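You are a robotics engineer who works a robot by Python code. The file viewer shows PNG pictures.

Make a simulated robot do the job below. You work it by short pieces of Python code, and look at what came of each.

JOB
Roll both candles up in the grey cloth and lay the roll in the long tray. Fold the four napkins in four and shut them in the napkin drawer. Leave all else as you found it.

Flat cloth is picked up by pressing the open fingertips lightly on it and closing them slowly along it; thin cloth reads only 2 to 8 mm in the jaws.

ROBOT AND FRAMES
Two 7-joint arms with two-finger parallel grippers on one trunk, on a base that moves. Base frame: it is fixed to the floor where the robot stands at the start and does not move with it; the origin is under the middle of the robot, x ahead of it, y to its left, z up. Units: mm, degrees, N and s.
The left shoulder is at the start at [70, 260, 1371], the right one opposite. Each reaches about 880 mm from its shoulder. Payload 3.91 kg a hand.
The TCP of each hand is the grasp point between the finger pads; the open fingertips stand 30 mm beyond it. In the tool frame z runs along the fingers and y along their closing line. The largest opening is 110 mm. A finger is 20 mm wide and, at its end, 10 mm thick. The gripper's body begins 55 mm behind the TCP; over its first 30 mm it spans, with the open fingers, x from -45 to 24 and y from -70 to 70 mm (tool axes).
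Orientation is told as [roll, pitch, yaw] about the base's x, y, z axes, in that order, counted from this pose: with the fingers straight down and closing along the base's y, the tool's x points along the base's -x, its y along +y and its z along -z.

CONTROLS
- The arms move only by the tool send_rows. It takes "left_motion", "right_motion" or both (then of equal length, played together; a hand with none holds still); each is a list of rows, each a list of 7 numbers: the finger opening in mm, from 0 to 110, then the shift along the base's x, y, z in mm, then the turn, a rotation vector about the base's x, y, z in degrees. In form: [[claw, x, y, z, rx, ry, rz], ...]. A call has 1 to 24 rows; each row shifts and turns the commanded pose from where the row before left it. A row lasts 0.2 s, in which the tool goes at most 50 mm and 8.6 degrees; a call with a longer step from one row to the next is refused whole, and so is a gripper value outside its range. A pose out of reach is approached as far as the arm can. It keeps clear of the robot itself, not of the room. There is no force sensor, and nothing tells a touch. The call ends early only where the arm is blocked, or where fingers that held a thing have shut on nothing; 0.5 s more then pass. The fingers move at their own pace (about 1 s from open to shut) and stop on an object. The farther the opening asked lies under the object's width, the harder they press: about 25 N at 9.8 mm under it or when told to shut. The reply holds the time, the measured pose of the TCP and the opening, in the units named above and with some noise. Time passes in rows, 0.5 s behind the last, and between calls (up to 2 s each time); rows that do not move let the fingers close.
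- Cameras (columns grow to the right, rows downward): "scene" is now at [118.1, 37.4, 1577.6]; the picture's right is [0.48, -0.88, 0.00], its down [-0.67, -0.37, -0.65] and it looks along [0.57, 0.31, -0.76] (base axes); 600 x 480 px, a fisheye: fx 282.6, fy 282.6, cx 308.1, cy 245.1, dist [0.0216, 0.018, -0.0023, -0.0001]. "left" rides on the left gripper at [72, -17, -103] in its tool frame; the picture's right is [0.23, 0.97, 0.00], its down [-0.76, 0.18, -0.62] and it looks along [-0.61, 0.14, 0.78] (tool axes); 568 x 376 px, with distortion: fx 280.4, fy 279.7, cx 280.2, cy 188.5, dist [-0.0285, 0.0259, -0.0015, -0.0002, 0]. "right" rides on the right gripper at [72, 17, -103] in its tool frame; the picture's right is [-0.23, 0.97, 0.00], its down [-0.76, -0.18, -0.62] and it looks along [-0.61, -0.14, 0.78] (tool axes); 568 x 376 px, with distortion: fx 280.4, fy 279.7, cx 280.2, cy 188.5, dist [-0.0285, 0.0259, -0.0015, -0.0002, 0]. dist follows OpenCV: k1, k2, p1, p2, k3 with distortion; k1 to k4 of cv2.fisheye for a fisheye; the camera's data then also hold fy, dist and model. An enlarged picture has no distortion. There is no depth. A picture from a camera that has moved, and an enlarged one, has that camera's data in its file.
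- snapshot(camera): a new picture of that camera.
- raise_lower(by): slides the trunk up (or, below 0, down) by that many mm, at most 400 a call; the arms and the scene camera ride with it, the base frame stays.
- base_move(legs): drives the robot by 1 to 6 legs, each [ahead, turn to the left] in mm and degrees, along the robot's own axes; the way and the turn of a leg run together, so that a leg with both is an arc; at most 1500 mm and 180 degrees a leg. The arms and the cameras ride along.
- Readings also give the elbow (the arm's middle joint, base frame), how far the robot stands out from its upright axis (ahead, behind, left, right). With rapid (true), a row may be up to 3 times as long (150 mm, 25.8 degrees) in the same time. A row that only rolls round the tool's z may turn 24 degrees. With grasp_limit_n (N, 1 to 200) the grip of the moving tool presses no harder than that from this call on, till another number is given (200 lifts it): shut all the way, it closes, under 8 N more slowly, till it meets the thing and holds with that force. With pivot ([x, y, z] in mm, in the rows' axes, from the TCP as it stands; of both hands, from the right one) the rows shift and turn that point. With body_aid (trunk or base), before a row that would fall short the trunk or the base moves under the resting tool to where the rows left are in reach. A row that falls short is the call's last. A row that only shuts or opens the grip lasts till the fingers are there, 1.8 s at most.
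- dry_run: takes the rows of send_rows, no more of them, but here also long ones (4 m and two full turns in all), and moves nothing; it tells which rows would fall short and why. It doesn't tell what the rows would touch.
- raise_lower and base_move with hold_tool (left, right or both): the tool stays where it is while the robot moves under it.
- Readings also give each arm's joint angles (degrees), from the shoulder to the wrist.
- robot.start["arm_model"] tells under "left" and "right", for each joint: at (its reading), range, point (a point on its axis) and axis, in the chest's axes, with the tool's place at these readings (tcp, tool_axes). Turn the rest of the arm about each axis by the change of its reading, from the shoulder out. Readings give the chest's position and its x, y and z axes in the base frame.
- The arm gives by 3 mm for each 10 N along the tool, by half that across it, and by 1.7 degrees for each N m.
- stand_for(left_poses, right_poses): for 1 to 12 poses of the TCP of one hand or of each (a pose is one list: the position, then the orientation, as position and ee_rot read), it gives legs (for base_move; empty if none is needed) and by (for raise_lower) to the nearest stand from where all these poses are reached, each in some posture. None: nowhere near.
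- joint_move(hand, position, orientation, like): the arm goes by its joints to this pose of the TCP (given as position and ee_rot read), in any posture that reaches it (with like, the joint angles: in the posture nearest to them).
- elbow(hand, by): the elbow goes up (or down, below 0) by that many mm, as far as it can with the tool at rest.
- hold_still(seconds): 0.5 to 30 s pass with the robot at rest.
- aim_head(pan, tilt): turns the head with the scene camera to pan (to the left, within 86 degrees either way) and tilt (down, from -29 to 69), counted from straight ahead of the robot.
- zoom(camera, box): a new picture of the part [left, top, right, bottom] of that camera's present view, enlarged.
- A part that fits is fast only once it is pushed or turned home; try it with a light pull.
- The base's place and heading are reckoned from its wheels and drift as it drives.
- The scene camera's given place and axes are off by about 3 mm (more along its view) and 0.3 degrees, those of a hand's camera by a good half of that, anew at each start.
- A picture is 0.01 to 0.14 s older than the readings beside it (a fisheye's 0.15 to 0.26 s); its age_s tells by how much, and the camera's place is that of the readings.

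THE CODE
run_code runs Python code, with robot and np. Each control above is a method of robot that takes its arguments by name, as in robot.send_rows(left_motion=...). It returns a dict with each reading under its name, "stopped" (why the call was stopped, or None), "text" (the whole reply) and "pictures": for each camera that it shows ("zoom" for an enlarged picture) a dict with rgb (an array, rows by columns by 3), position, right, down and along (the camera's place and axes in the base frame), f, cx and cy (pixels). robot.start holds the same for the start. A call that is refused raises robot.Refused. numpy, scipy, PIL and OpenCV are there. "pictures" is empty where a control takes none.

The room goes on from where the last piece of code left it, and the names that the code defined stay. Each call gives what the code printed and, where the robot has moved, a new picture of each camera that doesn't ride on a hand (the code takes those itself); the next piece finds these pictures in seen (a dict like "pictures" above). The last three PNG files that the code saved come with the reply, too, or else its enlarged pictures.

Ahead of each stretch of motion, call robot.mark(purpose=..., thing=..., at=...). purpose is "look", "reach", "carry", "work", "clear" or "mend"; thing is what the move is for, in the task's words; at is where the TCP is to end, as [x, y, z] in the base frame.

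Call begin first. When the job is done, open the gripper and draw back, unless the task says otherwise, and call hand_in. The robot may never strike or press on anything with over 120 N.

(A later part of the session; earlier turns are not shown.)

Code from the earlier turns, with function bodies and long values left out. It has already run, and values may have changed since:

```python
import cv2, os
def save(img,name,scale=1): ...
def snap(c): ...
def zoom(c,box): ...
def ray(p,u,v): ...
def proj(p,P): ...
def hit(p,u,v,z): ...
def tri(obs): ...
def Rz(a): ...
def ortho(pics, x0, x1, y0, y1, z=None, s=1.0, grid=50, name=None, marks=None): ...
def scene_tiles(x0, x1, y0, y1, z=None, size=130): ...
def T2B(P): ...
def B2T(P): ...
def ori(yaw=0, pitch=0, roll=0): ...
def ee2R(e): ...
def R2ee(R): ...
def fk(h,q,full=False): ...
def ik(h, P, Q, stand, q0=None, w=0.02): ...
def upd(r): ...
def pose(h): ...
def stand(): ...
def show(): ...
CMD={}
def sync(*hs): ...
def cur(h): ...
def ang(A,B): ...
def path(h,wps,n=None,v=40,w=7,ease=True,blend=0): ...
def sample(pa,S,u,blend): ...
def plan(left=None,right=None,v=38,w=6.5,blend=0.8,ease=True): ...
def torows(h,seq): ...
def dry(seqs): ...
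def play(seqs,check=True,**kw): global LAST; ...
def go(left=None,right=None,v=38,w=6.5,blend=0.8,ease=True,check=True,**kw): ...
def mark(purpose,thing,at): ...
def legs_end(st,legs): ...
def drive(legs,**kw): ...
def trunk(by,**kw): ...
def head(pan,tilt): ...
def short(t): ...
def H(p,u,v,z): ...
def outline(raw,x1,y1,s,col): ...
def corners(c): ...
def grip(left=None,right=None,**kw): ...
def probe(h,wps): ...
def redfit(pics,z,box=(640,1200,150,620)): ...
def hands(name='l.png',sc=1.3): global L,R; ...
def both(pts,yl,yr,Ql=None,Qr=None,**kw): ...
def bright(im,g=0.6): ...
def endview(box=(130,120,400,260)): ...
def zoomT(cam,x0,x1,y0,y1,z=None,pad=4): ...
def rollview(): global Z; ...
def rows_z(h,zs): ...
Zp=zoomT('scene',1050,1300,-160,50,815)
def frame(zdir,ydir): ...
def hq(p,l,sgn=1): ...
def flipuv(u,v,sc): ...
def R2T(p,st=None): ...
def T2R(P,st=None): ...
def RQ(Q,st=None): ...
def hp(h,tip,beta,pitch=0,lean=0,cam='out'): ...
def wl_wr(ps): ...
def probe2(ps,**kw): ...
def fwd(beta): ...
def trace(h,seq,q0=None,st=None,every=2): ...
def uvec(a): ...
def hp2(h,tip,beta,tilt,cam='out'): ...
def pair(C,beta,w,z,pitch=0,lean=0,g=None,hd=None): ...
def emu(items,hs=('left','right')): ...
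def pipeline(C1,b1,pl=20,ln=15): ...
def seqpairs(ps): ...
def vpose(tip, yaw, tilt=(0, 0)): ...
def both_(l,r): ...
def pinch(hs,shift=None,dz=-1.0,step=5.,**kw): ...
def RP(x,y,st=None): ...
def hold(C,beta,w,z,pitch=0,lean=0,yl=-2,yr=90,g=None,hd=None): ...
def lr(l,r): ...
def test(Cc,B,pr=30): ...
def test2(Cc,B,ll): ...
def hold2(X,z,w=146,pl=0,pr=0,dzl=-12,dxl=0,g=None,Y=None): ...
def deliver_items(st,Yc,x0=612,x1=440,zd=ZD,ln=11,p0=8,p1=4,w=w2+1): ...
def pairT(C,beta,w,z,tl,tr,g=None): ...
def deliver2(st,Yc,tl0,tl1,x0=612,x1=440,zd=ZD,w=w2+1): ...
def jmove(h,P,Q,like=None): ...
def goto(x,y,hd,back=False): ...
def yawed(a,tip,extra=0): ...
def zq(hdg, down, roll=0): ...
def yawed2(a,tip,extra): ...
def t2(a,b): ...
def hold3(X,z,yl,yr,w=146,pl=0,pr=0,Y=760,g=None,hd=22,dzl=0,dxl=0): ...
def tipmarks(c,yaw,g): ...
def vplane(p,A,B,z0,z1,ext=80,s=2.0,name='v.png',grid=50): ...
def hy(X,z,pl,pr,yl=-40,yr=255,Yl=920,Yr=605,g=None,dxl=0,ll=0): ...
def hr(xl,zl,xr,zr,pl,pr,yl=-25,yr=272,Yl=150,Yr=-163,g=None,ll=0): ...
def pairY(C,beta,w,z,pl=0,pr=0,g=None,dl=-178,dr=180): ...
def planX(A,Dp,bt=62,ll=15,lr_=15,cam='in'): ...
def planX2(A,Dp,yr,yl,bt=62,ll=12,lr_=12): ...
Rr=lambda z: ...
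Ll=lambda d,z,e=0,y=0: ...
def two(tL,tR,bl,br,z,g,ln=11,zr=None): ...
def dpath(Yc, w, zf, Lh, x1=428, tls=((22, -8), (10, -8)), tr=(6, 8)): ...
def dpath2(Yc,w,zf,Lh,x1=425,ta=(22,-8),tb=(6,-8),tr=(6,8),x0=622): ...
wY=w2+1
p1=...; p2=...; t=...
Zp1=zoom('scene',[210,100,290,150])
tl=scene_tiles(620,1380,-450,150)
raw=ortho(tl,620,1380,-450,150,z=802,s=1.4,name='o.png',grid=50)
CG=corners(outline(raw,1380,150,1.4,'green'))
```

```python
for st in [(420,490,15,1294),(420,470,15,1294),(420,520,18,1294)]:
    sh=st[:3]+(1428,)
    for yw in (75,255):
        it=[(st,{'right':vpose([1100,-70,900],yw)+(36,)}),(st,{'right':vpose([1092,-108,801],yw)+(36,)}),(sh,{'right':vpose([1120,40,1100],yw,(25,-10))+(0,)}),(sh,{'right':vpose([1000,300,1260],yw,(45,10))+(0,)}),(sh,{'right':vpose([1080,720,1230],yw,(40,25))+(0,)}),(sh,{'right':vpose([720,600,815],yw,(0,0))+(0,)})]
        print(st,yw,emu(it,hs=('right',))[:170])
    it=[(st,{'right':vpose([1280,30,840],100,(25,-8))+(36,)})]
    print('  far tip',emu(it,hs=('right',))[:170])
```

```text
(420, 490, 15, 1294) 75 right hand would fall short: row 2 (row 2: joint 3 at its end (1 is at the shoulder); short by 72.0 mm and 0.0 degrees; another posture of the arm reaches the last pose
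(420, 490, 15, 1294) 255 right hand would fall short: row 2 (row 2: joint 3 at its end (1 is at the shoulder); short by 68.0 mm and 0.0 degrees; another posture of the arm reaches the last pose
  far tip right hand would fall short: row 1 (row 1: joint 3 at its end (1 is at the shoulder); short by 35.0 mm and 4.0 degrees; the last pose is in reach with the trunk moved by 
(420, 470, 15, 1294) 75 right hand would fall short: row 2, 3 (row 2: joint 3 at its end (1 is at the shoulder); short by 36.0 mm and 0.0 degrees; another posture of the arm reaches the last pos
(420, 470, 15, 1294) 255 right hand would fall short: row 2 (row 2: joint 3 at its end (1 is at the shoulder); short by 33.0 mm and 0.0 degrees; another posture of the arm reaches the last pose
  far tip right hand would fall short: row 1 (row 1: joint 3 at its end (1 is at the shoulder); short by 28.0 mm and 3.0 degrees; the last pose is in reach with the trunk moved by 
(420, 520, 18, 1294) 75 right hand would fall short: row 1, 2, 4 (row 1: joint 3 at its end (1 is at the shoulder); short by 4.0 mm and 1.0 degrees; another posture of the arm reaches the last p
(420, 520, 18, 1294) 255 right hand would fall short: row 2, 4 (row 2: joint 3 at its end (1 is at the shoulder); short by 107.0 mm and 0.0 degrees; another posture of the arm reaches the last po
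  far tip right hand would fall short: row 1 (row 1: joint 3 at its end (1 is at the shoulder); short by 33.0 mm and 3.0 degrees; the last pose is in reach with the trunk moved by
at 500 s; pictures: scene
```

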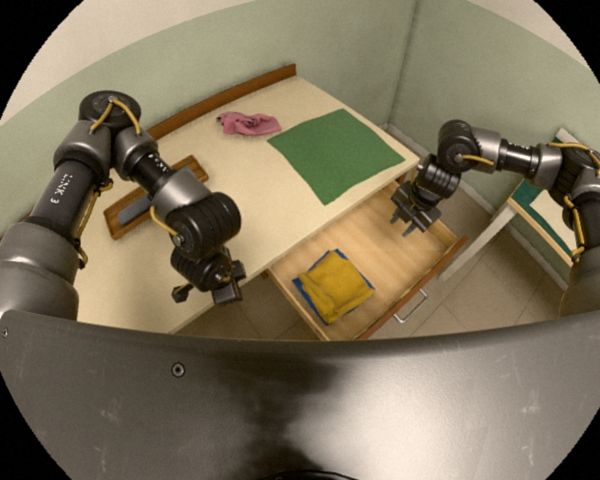

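```python
for st in [(420,440,10,1294),(420,440,5,1260),(420,470,12,1220),(420,440,15,1260),(420,420,10,1294)]:
    sh=st[:3]+(1428,)
    for yw in (75,):
        it=[(st,{'right':vpose([1100,-70,900],yw)+(36,)}),(st,{'right':vpose([1092,-108,801],yw)+(36,)}),(st,{'right':vpose([1100,0,950],yw,(10,-5))+(0,)}),(sh,{'right':vpose([1090,80,1130],yw+20,(30,-5))+(0,)}),(sh,{'right':vpose([1000,300,1250],yw+40,(48,10))+(0,)}),(sh,{'right':vpose([1040,680,1230],yw+50,(40,30))+(0,)}),(sh,{'right':vpose([720,500,815],yw+50,(0,0))+(0,)})]
        print(st,yw,emu(it,hs=('right',))[:200])
    it=[(st,{'right':vpose([1280,30,840],100,(25,-8))+(36,)})]
    print('  far tip',emu(it,hs=('right',))[:170])
```

```text
(420, 440, 10, 1294) 75 right hand would fall short: row 2 (row 2: joint 3 at its end (1 is at the shoulder); short by 42.0 mm and 0.0 degrees; another posture of the arm reaches the last pose
  far tip right hand would fall short: row 1 (row 1: joint 3 at its end (1 is at the shoulder); short by 43.0 mm and 5.0 degrees; the last pose is in reach with the trunk moved by 
(420, 440, 5, 1260) 75 right hand would fall short: row 2 (row 2: joint 3 at its end (1 is at the shoulder); short by 107.0 mm and 0.0 degrees; another posture of the arm reaches the last pose
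  far tip right hand would fall short: row 1 (row 1: joint 3 at its end (1 is at the shoulder); short by 55.0 mm and 6.0 degrees; the last pose is in reach with the trunk moved by 
(420, 470, 12, 1220) 75 right hand would fall short: row 2 (row 2: joint 3 at its end (1 is at the shoulder); short by 24.0 mm and 0.0 degrees; another posture of the arm reaches the last pose
  far tip right hand would fall short: row 1 (row 1: joint 3 at its end (1 is at the shoulder); short by 15.0 mm and 1.0 degrees; the last pose is in reach with the trunk moved by 
(420, 440, 15, 1260) 75 every row is in reach
  far tip right hand would fall short: row 1 (row 1: joint 3 at its end (1 is at the shoulder); short by 5.0 mm and 1.0 degrees; another posture of the arm reaches the last pose
(420, 420, 10, 1294) 75 right hand would fall short: row 2 (row 2: joint 3 at its end (1 is at the shoulder); short by 17.0 mm and 0.0 degrees; another posture of the arm reaches the last pose
  far tip right hand would fall short: row 1 (row 1: joint 3 at its end (1 is at the shoulder); short by 39.0 mm and 4.0 degrees; the last pose is in reach with the trunk moved by
at 500 s; pictures: scene
```

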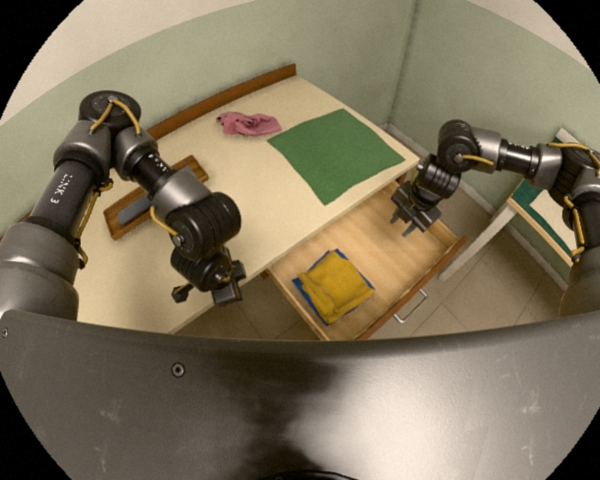

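```python
mark('reach','pink napkin',[1100,-60,850])
goto(418,452,18)
head(-25,52)
show()
Zp2=zoomT('scene',1030,1330,-180,80); save(bright(Zp2['rgb'],0.8),'z1.png',1.7)
for tip,yw,tl_ in (([1130,0,930],60,(18,-10)),([1130,0,930],140,(18,-10))):
    print(probe('right',[vpose(tip,yw,tl_)+(40,)]))
```

```text
left [673.6 717.8 908.6] z-axis [ 0.19  0.04 -0.98] y-axis [0.78 0.61 0.18] w 34.9 q [87, 12, -125, 139, -73, -38, 144] elb [ 736.  897. 1258.]
right [952.7 385.  908.7] z-axis [ 0.03  0.11 -0.99] y-axis [-0.54 -0.84 -0.1 ] w 35.1 q [80, 38, -101, 106, -70, -13, 27] elb [ 928.  132. 1235.]
stand [ 416.8  454.8   18.5 1293.6] out [540.0, 280.0, 400.0, 540.0] t 506.2 stopped None 04:24
OK
OK
at 506 s; pictures: scene, z1.png
```

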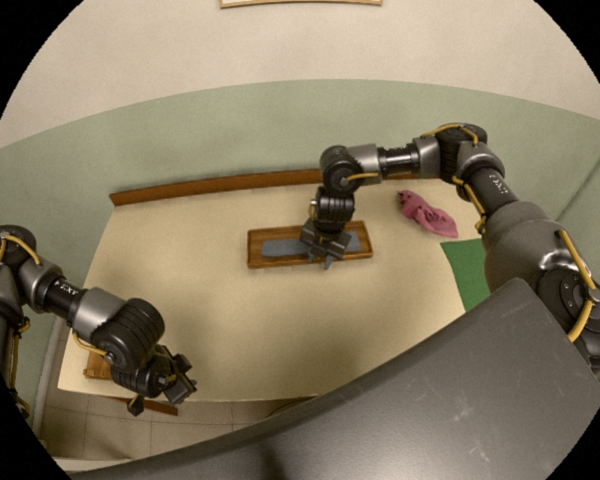

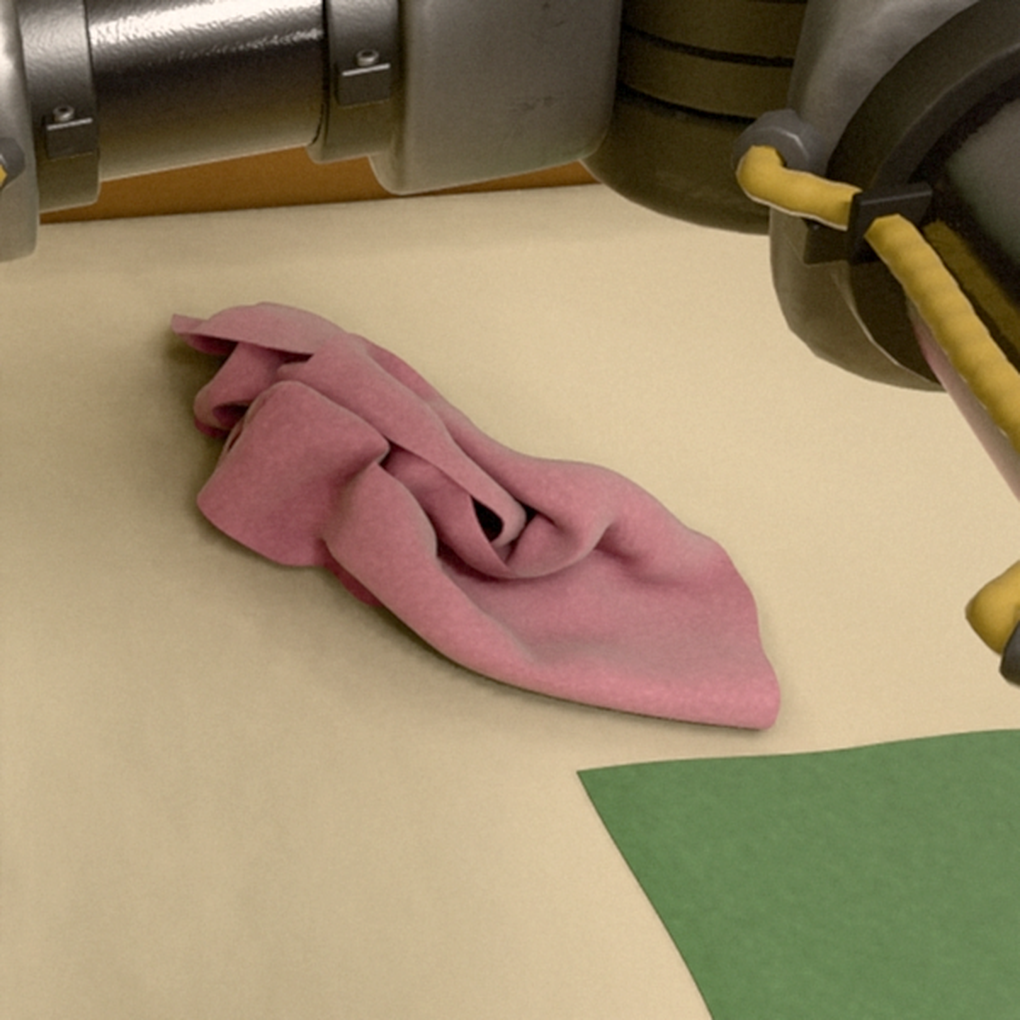

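```python
S=snap('scene'); uv=proj(S,T2B([[1275,25,825]]))[0]
Zc=zoom('scene',[uv[0]-17,uv[1]-17,uv[0]+17,uv[1]+17]); save(bright(Zc['rgb'],0.75),'z1.png',1.5)
for n_,a,b in [('tip',(175,317),(136,528)),('flapLL',(197,502),(276,803)),('near',(775,722),(1190,805)),('mid',(380,463),(460,620)),('ros',(510,575),(770,715))]:
    X,e=tri([(Zp2,a[0]/1.7,a[1]/1.7),(Zp1,b[0]/2.2,b[1]/2.2)]); print(n_,B2T(X).round(),np.round(e,1))
```

```text
tip [1273.   47.  829.] [0.1 0.1]
flapLL [1176.   66.  818.] [0.1 0.1]
near [1043. -111.  814.] [1.6 1.6]
mid [1141.   21.  868.] [0.4 0.4]
ros [1123.  -42.  821.] [1.6 1.6]
at 506 s; pictures: z1.png
```

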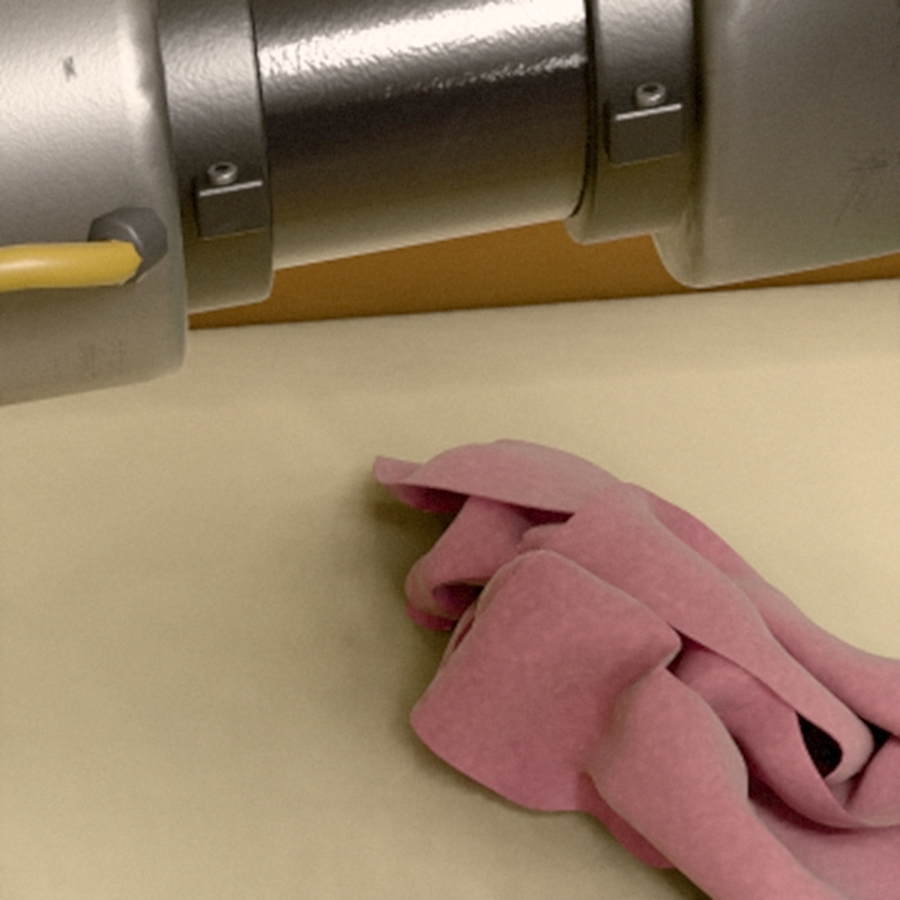

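```python
wp=[vpose([1060,200,930],150,(12,-2))+(40,),vpose([1150,10,985],160,(20,-8))+(40,)]
print(probe('right',wp))
go(right=wp,v=38)
show()
R=snap('right'); save(bright(R['rgb'],.85),'l.png',2.2)
```

```text
OK
left [673.6 717.8 908.6] z-axis [ 0.19  0.04 -0.98] y-axis [0.78 0.61 0.18] w 34.9 q [87, 12, -125, 140, -73, -38, 144] elb [ 736.  897. 1258.]
right [1140.1   13.2 1013.2] z-axis [ 0.34 -0.13 -0.93] y-axis [-0.34 -0.94  0.01] w 38.1 q [96, 68, -106, 76, -66, -11, -44] elb [ 836.  -37. 1301.]
stand [ 416.9  454.7   18.5 1293.2] out [580.0, 280.0, 400.0, 700.0] t 509.2 stopped None 04:25
at 509 s; pictures: scene, l.png
```

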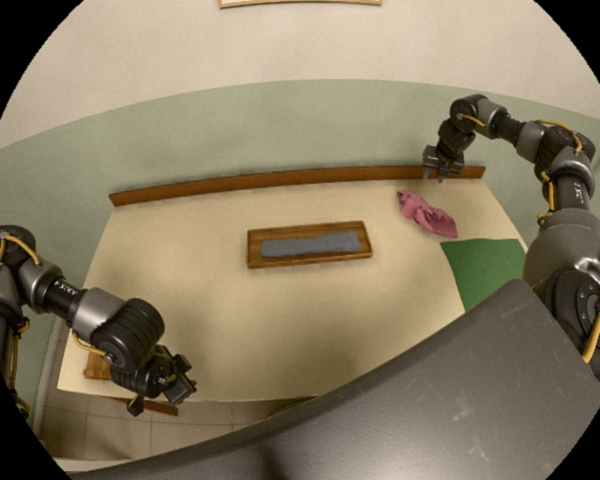

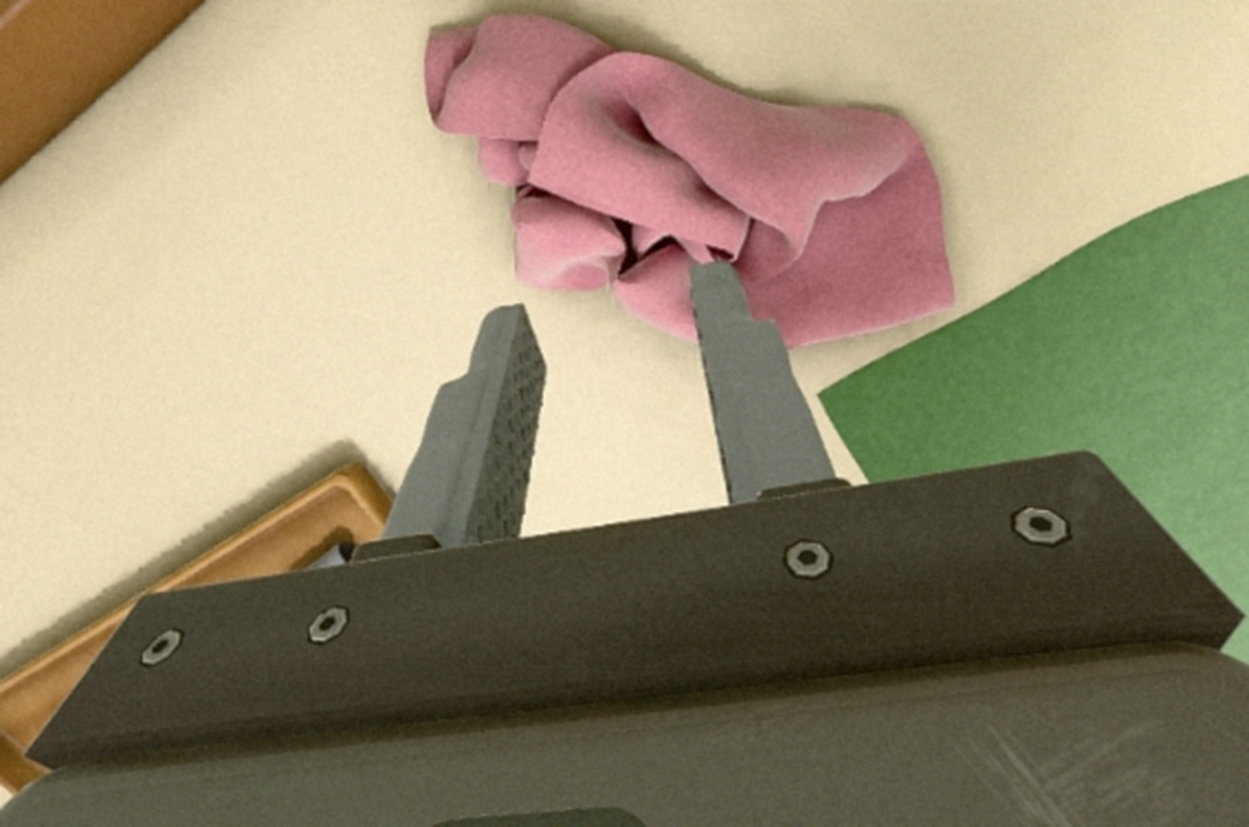

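```python
Zr=zoom('right',[180,0,340,140]); save(bright(Zr['rgb'],.9),'z1.png',2.0)
Zr2=zoom('right',[290,30,450,170]); save(bright(Zr2['rgb'],.9),'z2.png',2.0)
ortho([R],1000,1340,-160,120,z=825,s=3,grid=25,name='o.png')
```

```text
at 509 s; pictures: z1.png, z2.png, o.png
```

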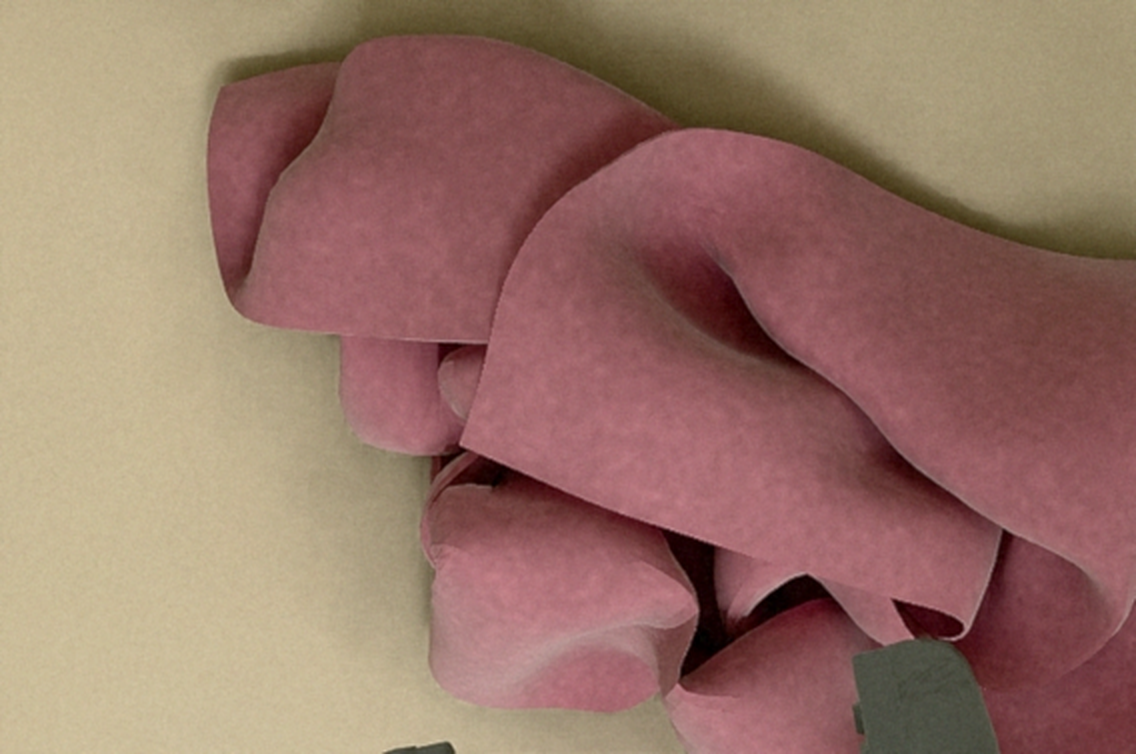

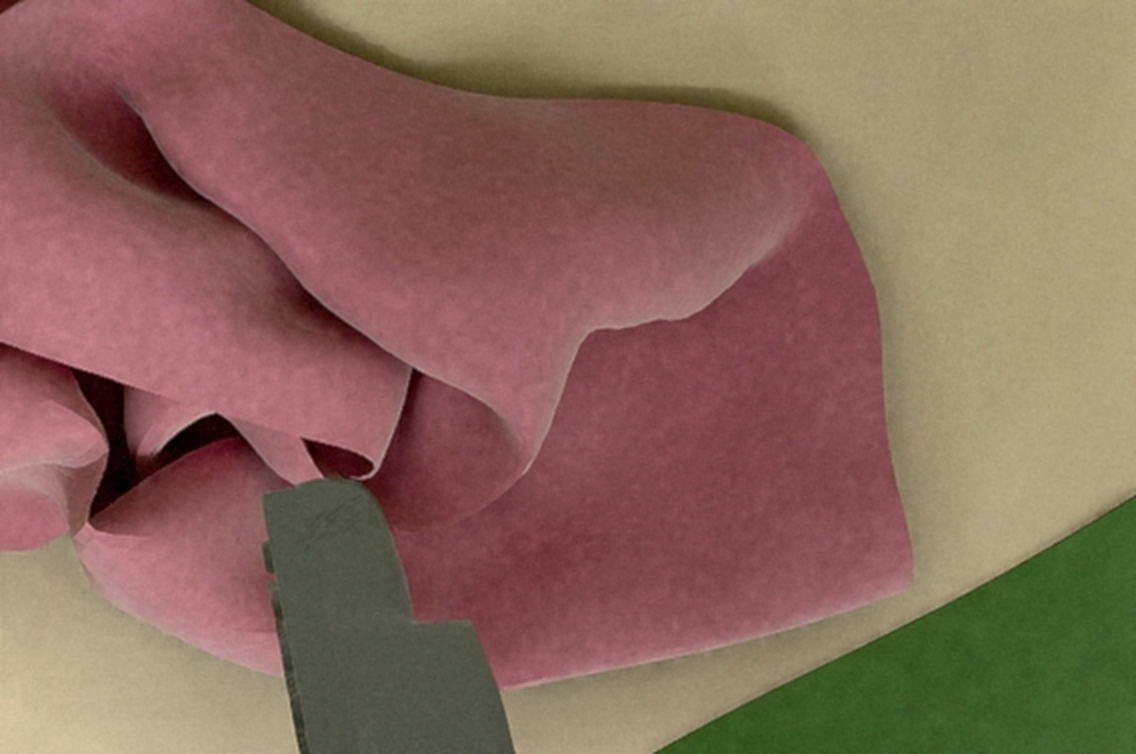

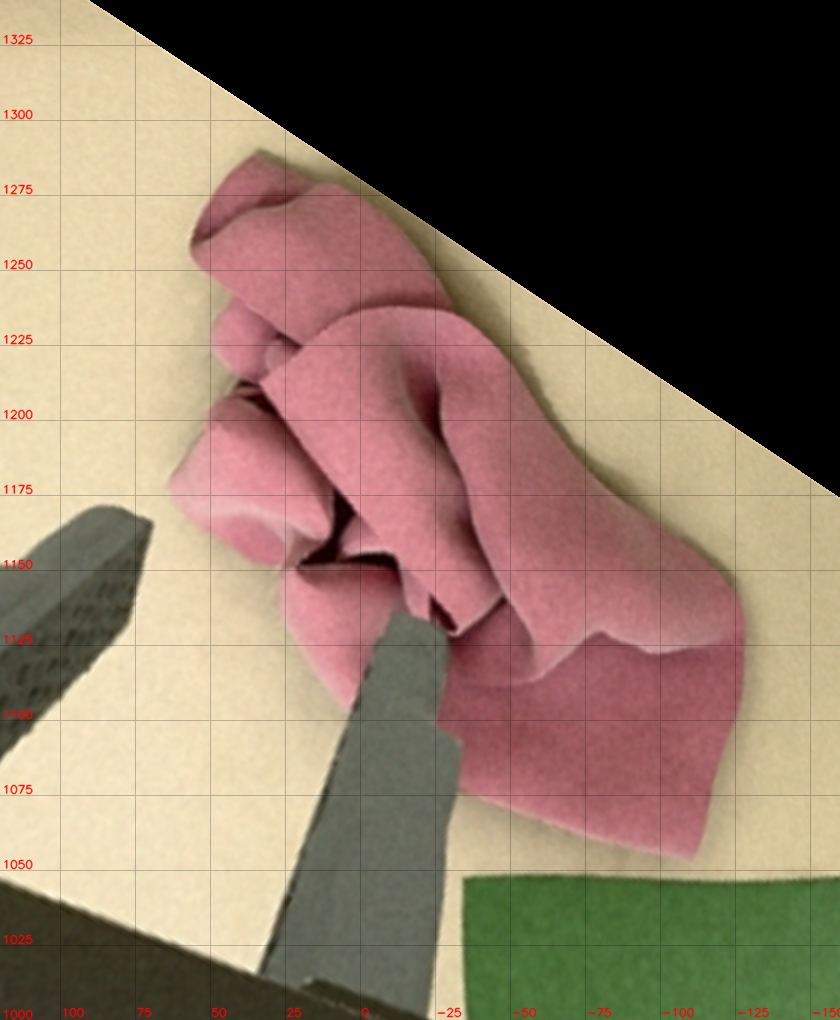

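```python
def epi(pa,uv,pb,im,sc,zs=range(810,891,10),col=(0,255,0)):
    for z in zs:
        q=proj(pb,np.array([hit(pa,uv[0],uv[1],z)]).reshape(1,3))[0]*sc
        cv2.circle(im,(int(q[0]),int(q[1])),2,col,-1); cv2.putText(im,str(z-800),(int(q[0])+4,int(q[1])+4),0,.4,col,1)
im=cv2.resize(bright(Zc['rgb'],.75).astype(np.uint8),None,fx=2,fy=2,interpolation=cv2.INTER_CUBIC)
for uv,c in (((462,446),(0,255,0)),((660,527),(0,255,255)),((530,230),(255,255,0)),((965,635),(0,0,255))):
    epi(Zr,(uv[0]/2,uv[1]/2),Zc,im,2,col=c)
save(im[500:,400:],'z1.png',1.5)
im=cv2.resize(bright(Zp1['rgb'],.8).astype(np.uint8),None,fx=2.5,fy=2.5,interpolation=cv2.INTER_CUBIC)
for uv,c in (((462,446),(0,255,0)),((660,527),(0,255,255)),((530,230),(255,255,0)),((965,635),(0,0,255))):
    epi(Zr,(uv[0]/2,uv[1]/2),Zp1,im,2.5,col=c)
save(im[450:1000,100:1000],'z2.png',1.4)
```

```text
at 509 s; pictures: z1.png, z2.png
```

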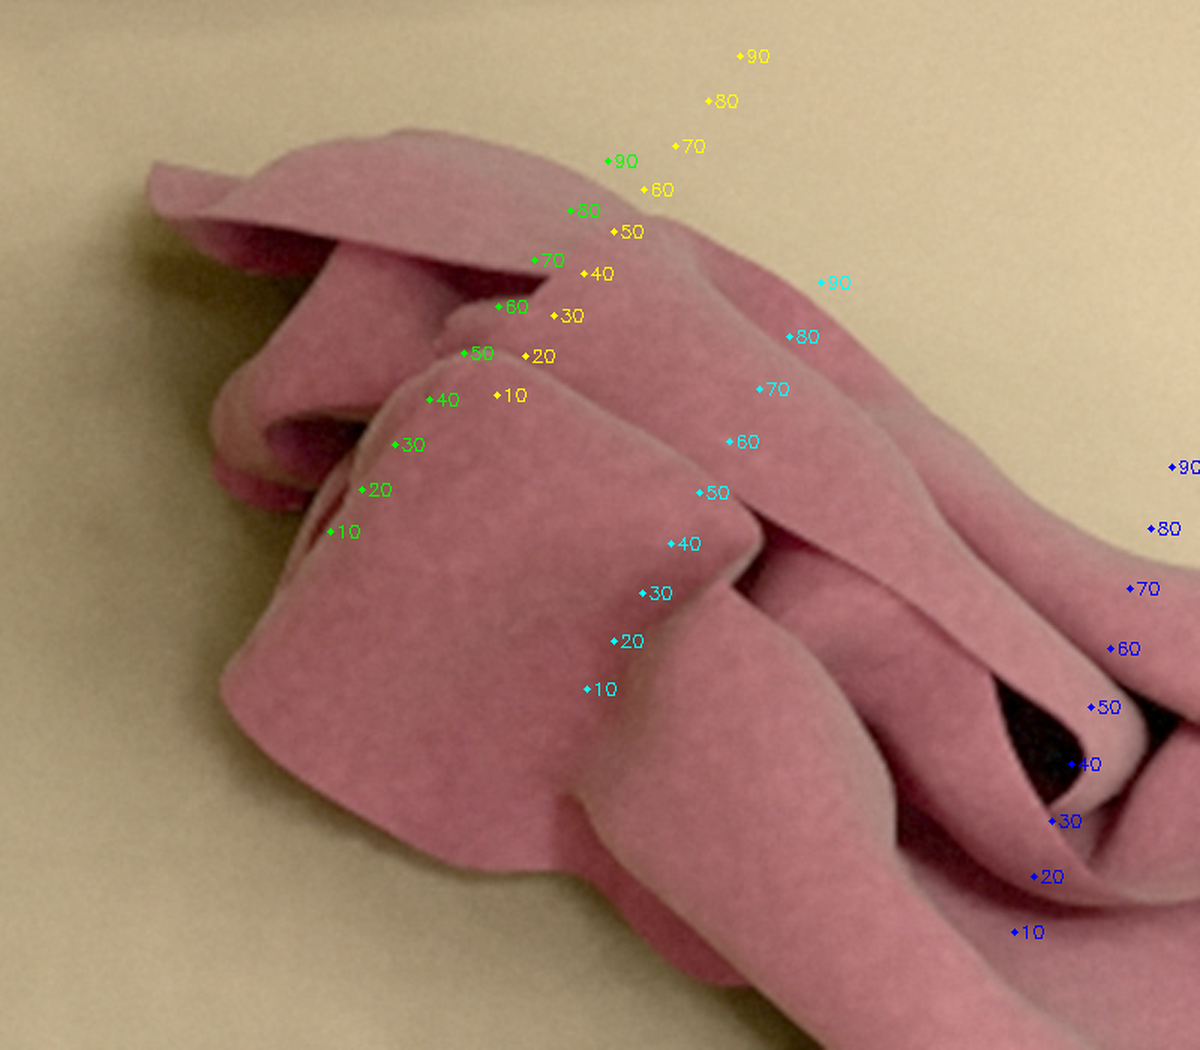

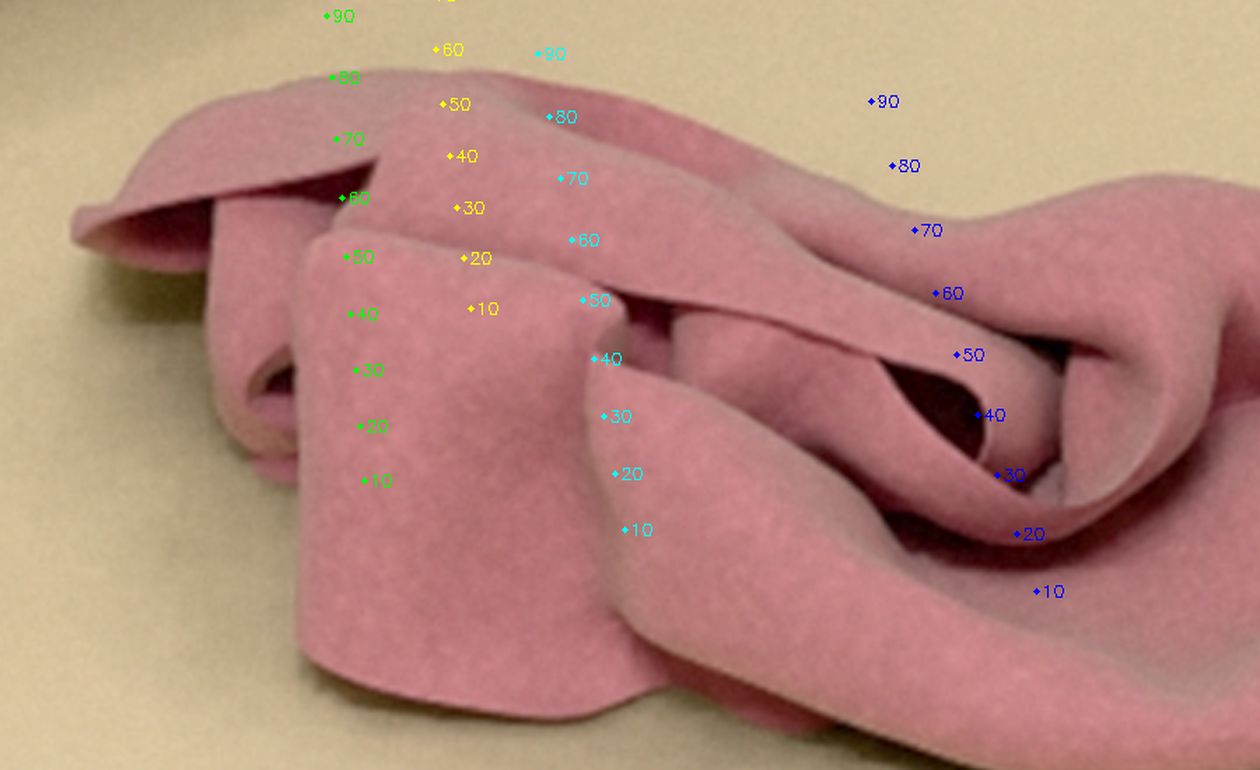

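```python
K=H(Zr,462/2,446/2,850); Ke=H(Zr,660/2,527/2,852); K2=H(Zr,530/2,230/2,851); print(K,Ke,K2)
e1=(Ke-K)[:2]; e1/=np.linalg.norm(e1); n1=np.array([-e1[1],e1[0]]); 
if n1@(K2-K)[:2]<0: n1=-n1
aN=np.degrees(np.arctan2(n1[1],n1[0])); print(aN)
cK=K[:2]+27*e1+15*n1
PK,QK=vpose([*cK,846],aN+180,20*n1); pre=PK-32*QK[:,2]
print(probe('right',[(pre,QK,30),(PK,QK,30)]))
mark('reach','corner of the pink napkin',PK)
go(right=[(pre,QK,30)],v=28)
R=snap('right'); Zr=zoom('right',[160,30,400,210]); save(bright(Zr['rgb'],.9),'z1.png',1.8)
ortho([Zr],1130,1270,-60,80,z=853,s=6,grid=10,name='o.png',marks=tipmarks(cK,aN+180,30))
```

```text
[1207.45   29.71  850.  ] [1176.3     6.65  852.  ] [1229.63   -0.48  851.  ]
-53.5006853079808
OK
at 511 s; pictures: scene, z1.png, o.png
```

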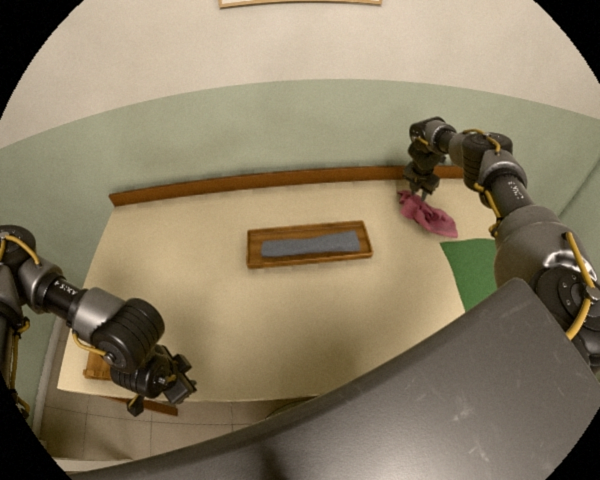

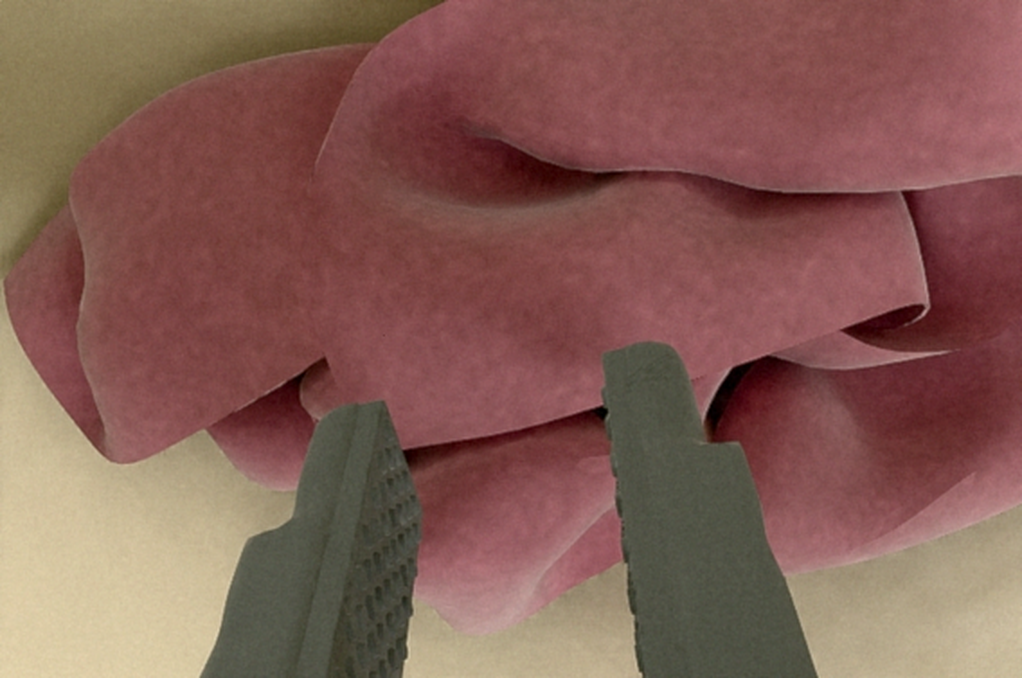

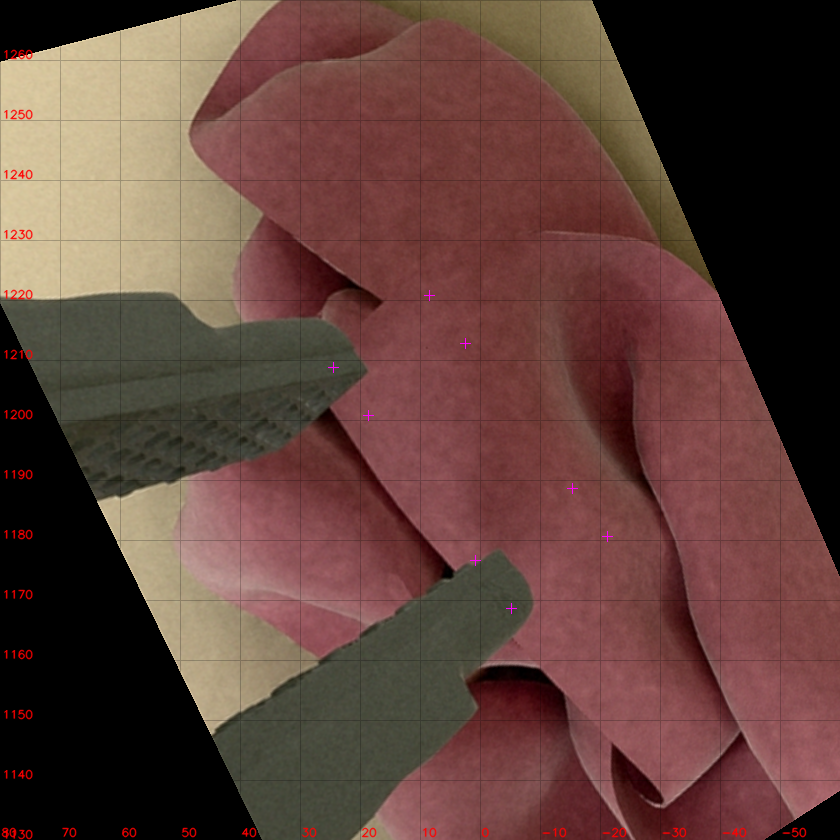

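```python
go(right=[(PK,QK,31)],v=12)
Zr=zoom('right',[160,30,400,210]); save(bright(Zr['rgb'],.9),'z1.png',1.5)
mark('work','corner of the pink napkin',PK)
ok=pinch(['right'],dz=-2,step=7); print(ok)
Zr=zoom('right',[160,30,400,210]); save(bright(Zr['rgb'],.9),'z2.png',1.5)
S=snap('scene'); uv=proj(S,T2B([[1195,10,850]]))[0]
Zc=zoom('scene',[uv[0]-25,uv[1]-25,uv[0]+25,uv[1]+25]); save(bright(Zc['rgb'],0.75),'z3.png',1.3)
```

```text
{'right': (1.9, [-0.5, -1.2, -0.1])}
True
at 520 s; pictures: scene, z1.png, z2.png, z3.png
```

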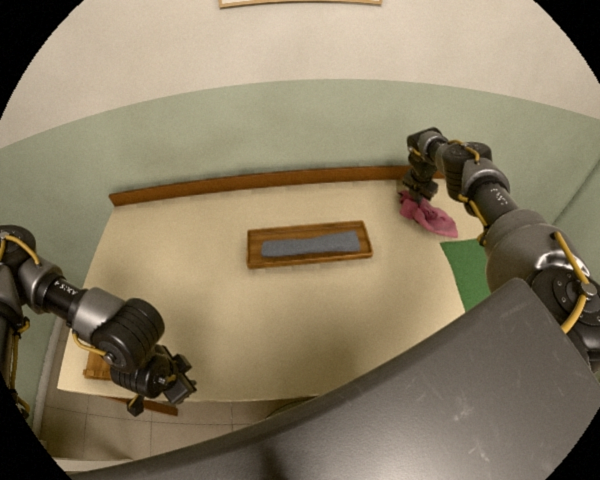

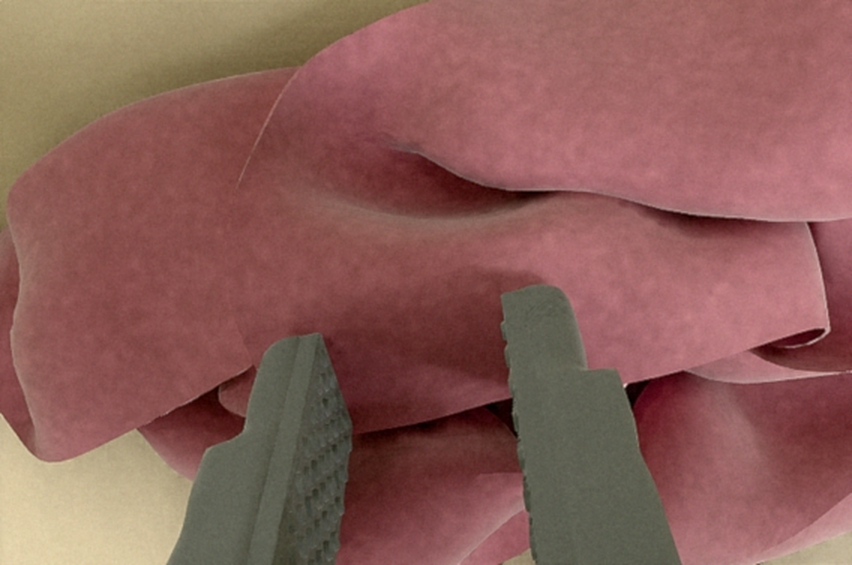

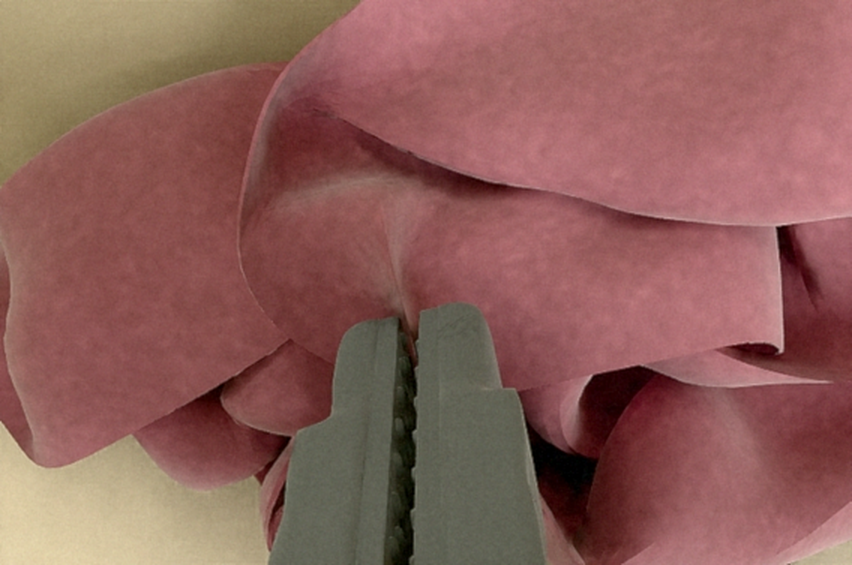

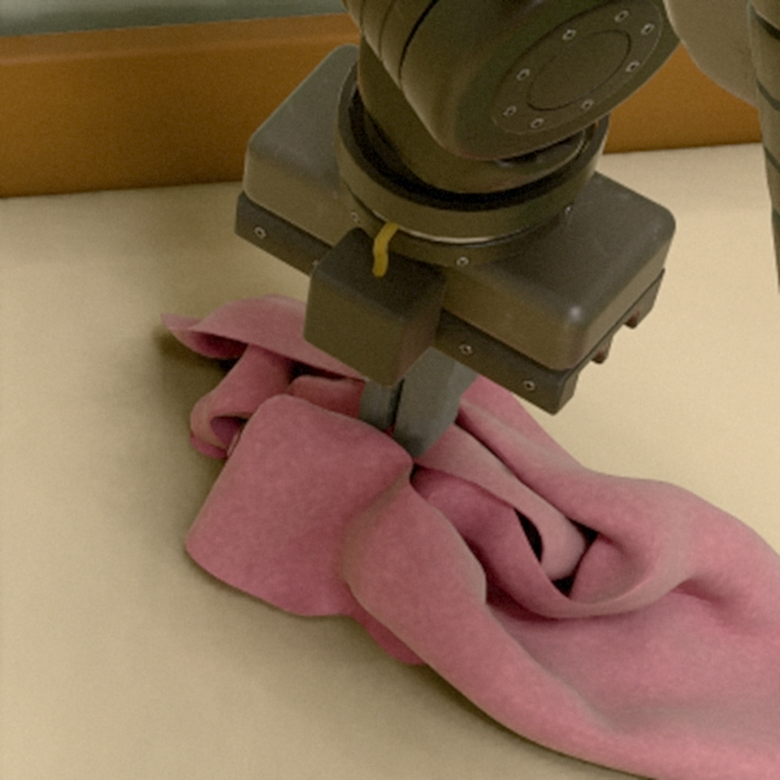

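```python
s0=stand(); sh=s0[:3]+(1428,)
yw=aN+180
p1=vpose([1175,25,950],yw,(20,-16))
for tl3,y3 in (((62,15),135),((70,25),150),((55,15),120)):
    wp=[vpose([1130,80,1240],yw,(48,-15)),vpose([1030,230,1315],y3,(62,0)),vpose([930,500,1315],y3,tl3)]
    it=[(s0,{'right':p1+(0,)})]+[(sh,{'right':p+(0,)}) for p in wp]
    print(tl3,y3,emu(it,hs=('right',))[:220])
```

```text
(62, 15) 135 right hand would fall short: row 3, 4 (row 3: joint 4, 5 at its end (1 is at the shoulder); short by 35.0 mm and 3.0 degrees; the last pose is in reach with the trunk moved by -100.0 mm
(70, 25) 150 right hand would fall short: row 3, 4 (row 3: joint 4, 5 at its end (1 is at the shoulder); short by 35.0 mm and 4.0 degrees; the last pose is in reach with the trunk moved by 100.0 mm
(55, 15) 120 right hand would fall short: row 3, 4 (row 3: joint 4, 5 at its end (1 is at the shoulder); short by 35.0 mm and 4.0 degrees; the last pose is in reach with the trunk moved by -50.0 mm
at 520 s; pictures: scene
```

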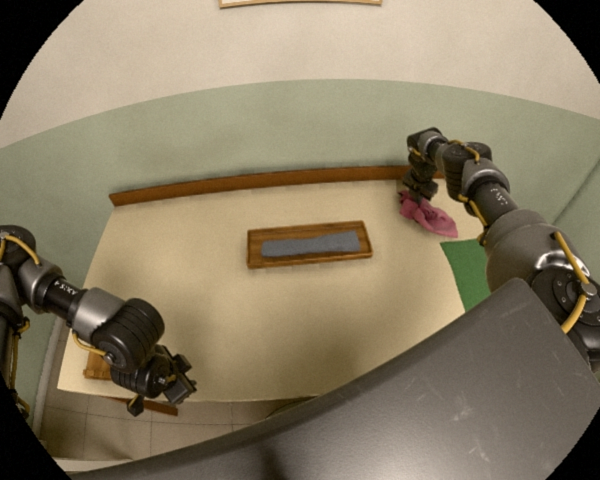

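```python
for t2_,t3_,y3 in (((35,35),(25,50),150),((35,35),(25,50),190),((40,20),(30,40),150),((30,45),(15,60),170)):
    wp=[vpose([1130,80,1240],yw,(45,-5)),vpose([1010,170,1305],(yw+y3)/2,t2_),vpose([940,330,1310],y3,(np.array(t2_)+t3_)/2),vpose([930,560,1310],y3,t3_)]
    it=[(s0,{'right':p1+(0,)})]+[(sh,{'right':p+(0,)}) for p in wp]
    print(t2_,t3_,y3,emu(it,hs=('right',))[:220])
```

```text
(35, 35) (25, 50) 150 right hand would fall short: row 4, 5 (row 4: joint 4 at its end (1 is at the shoulder); short by 20.0 mm and 1.0 degrees; another posture of the arm reaches the last pose
(35, 35) (25, 50) 190 right hand would fall short: row 4, 5 (row 4: joint 4 at its end (1 is at the shoulder); short by 20.0 mm and 3.0 degrees; another posture of the arm reaches the last pose
(40, 20) (30, 40) 150 right hand would fall short: row 4, 5 (row 4: joint 4 at its end (1 is at the shoulder); short by 89.0 mm and 6.0 degrees; another posture of the arm reaches the last pose
(30, 45) (15, 60) 170 every row is in reach
at 520 s; pictures: scene
```

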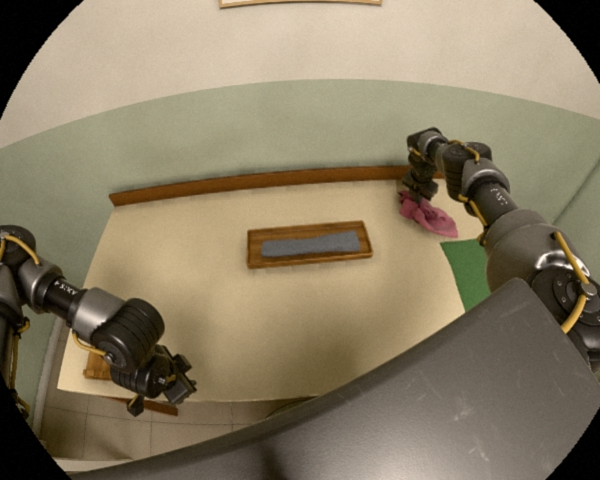

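```python
mark('carry','pink napkin (lift it by a corner)',[930,530,1325])
go(right=[p1],v=26)
trunk(135); CMD['right'][2]=0.
wp=[vpose([1130,80,1240],yw,(45,-5)),vpose([1010,170,1305],(yw+170)/2,(30,45)),vpose([945,330,1312],170,(22,52)),vpose([930,560,1312],170,(15,60))]
print(probe('right',wp))
go(right=wp[:1],v=30)
head(-25,45)
show()
Zc=zoomT('scene',1020,1280,-100,200,z=1000); save(bright(Zc['rgb'],0.8),'z3.png',1.5)
```

```text
OK
left [ 673.9  717.6 1043.5] z-axis [ 0.19  0.04 -0.98] y-axis [0.78 0.61 0.18] w 34.9 q [87, 12, -125, 139, -73, -38, 144] elb [ 735.  898. 1392.]
right [1108.6   82.2 1262.4] z-axis [ 0.71 -0.08 -0.7 ] y-axis [-0.59 -0.62 -0.53] w 1.9 q [96, 80, -90, 111, -67, -34, 6] elb [ 775.  -86. 1439.]
stand [ 416.8  454.6   18.5 1428.7] out [560.0, 280.0, 400.0, 700.0] t 527.1 stopped None 04:31
at 527 s; pictures: scene, z3.png
```

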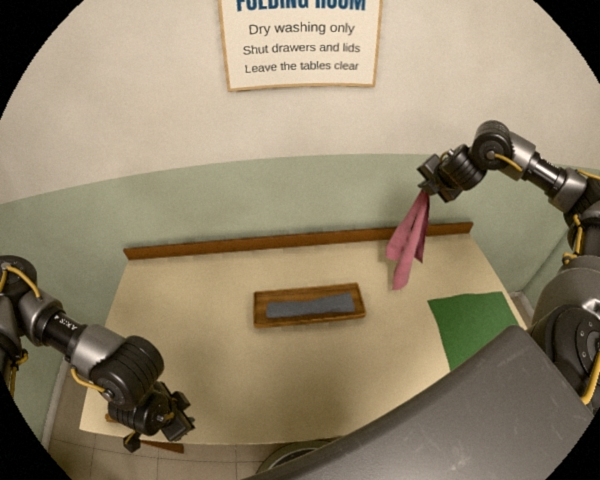

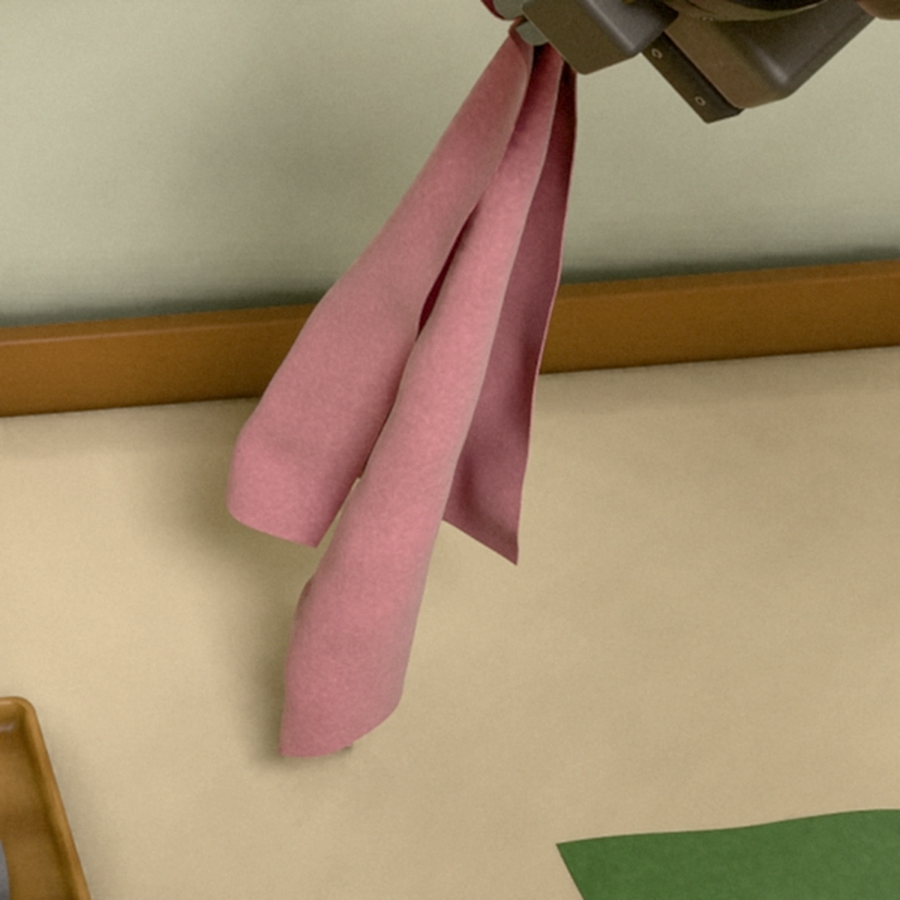

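```python
go(right=wp[1:],v=28)
head(-8,45)
robot.hold_still(seconds=1.0)
show()
S=snap('scene'); uv=proj(S,T2B([[930,560,1312],[930,560,830]])); c=uv.mean(0); r_=abs(uv[1,1]-uv[0,1])/2+25
Zh=zoom('scene',[c[0]-r_,c[1]-r_,c[0]+r_,c[1]+r_]); save(bright(Zh['rgb'],0.8),'z3.png',1.7)
hands()
```

```text
left [ 673.8  717.7 1043.5] z-axis [ 0.19  0.04 -0.98] y-axis [0.78 0.61 0.18] w 34.9 q [87, 12, -125, 140, -74, -38, 144] elb [ 736.  897. 1392.]
right [ 923.7  533.5 1327.9] z-axis [ 0.22  0.86 -0.47] y-axis [-0.04 -0.47 -0.88] w 1.9 q [96, 48, -91, 131, -33, -20, 14] elb [ 910.   73. 1455.]
stand [ 416.9  454.7   18.5 1426.7] out [530.0, 280.0, 400.0, 590.0] t 535.5 stopped None 04:31
at 538 s; pictures: scene, z3.png, l.png
```

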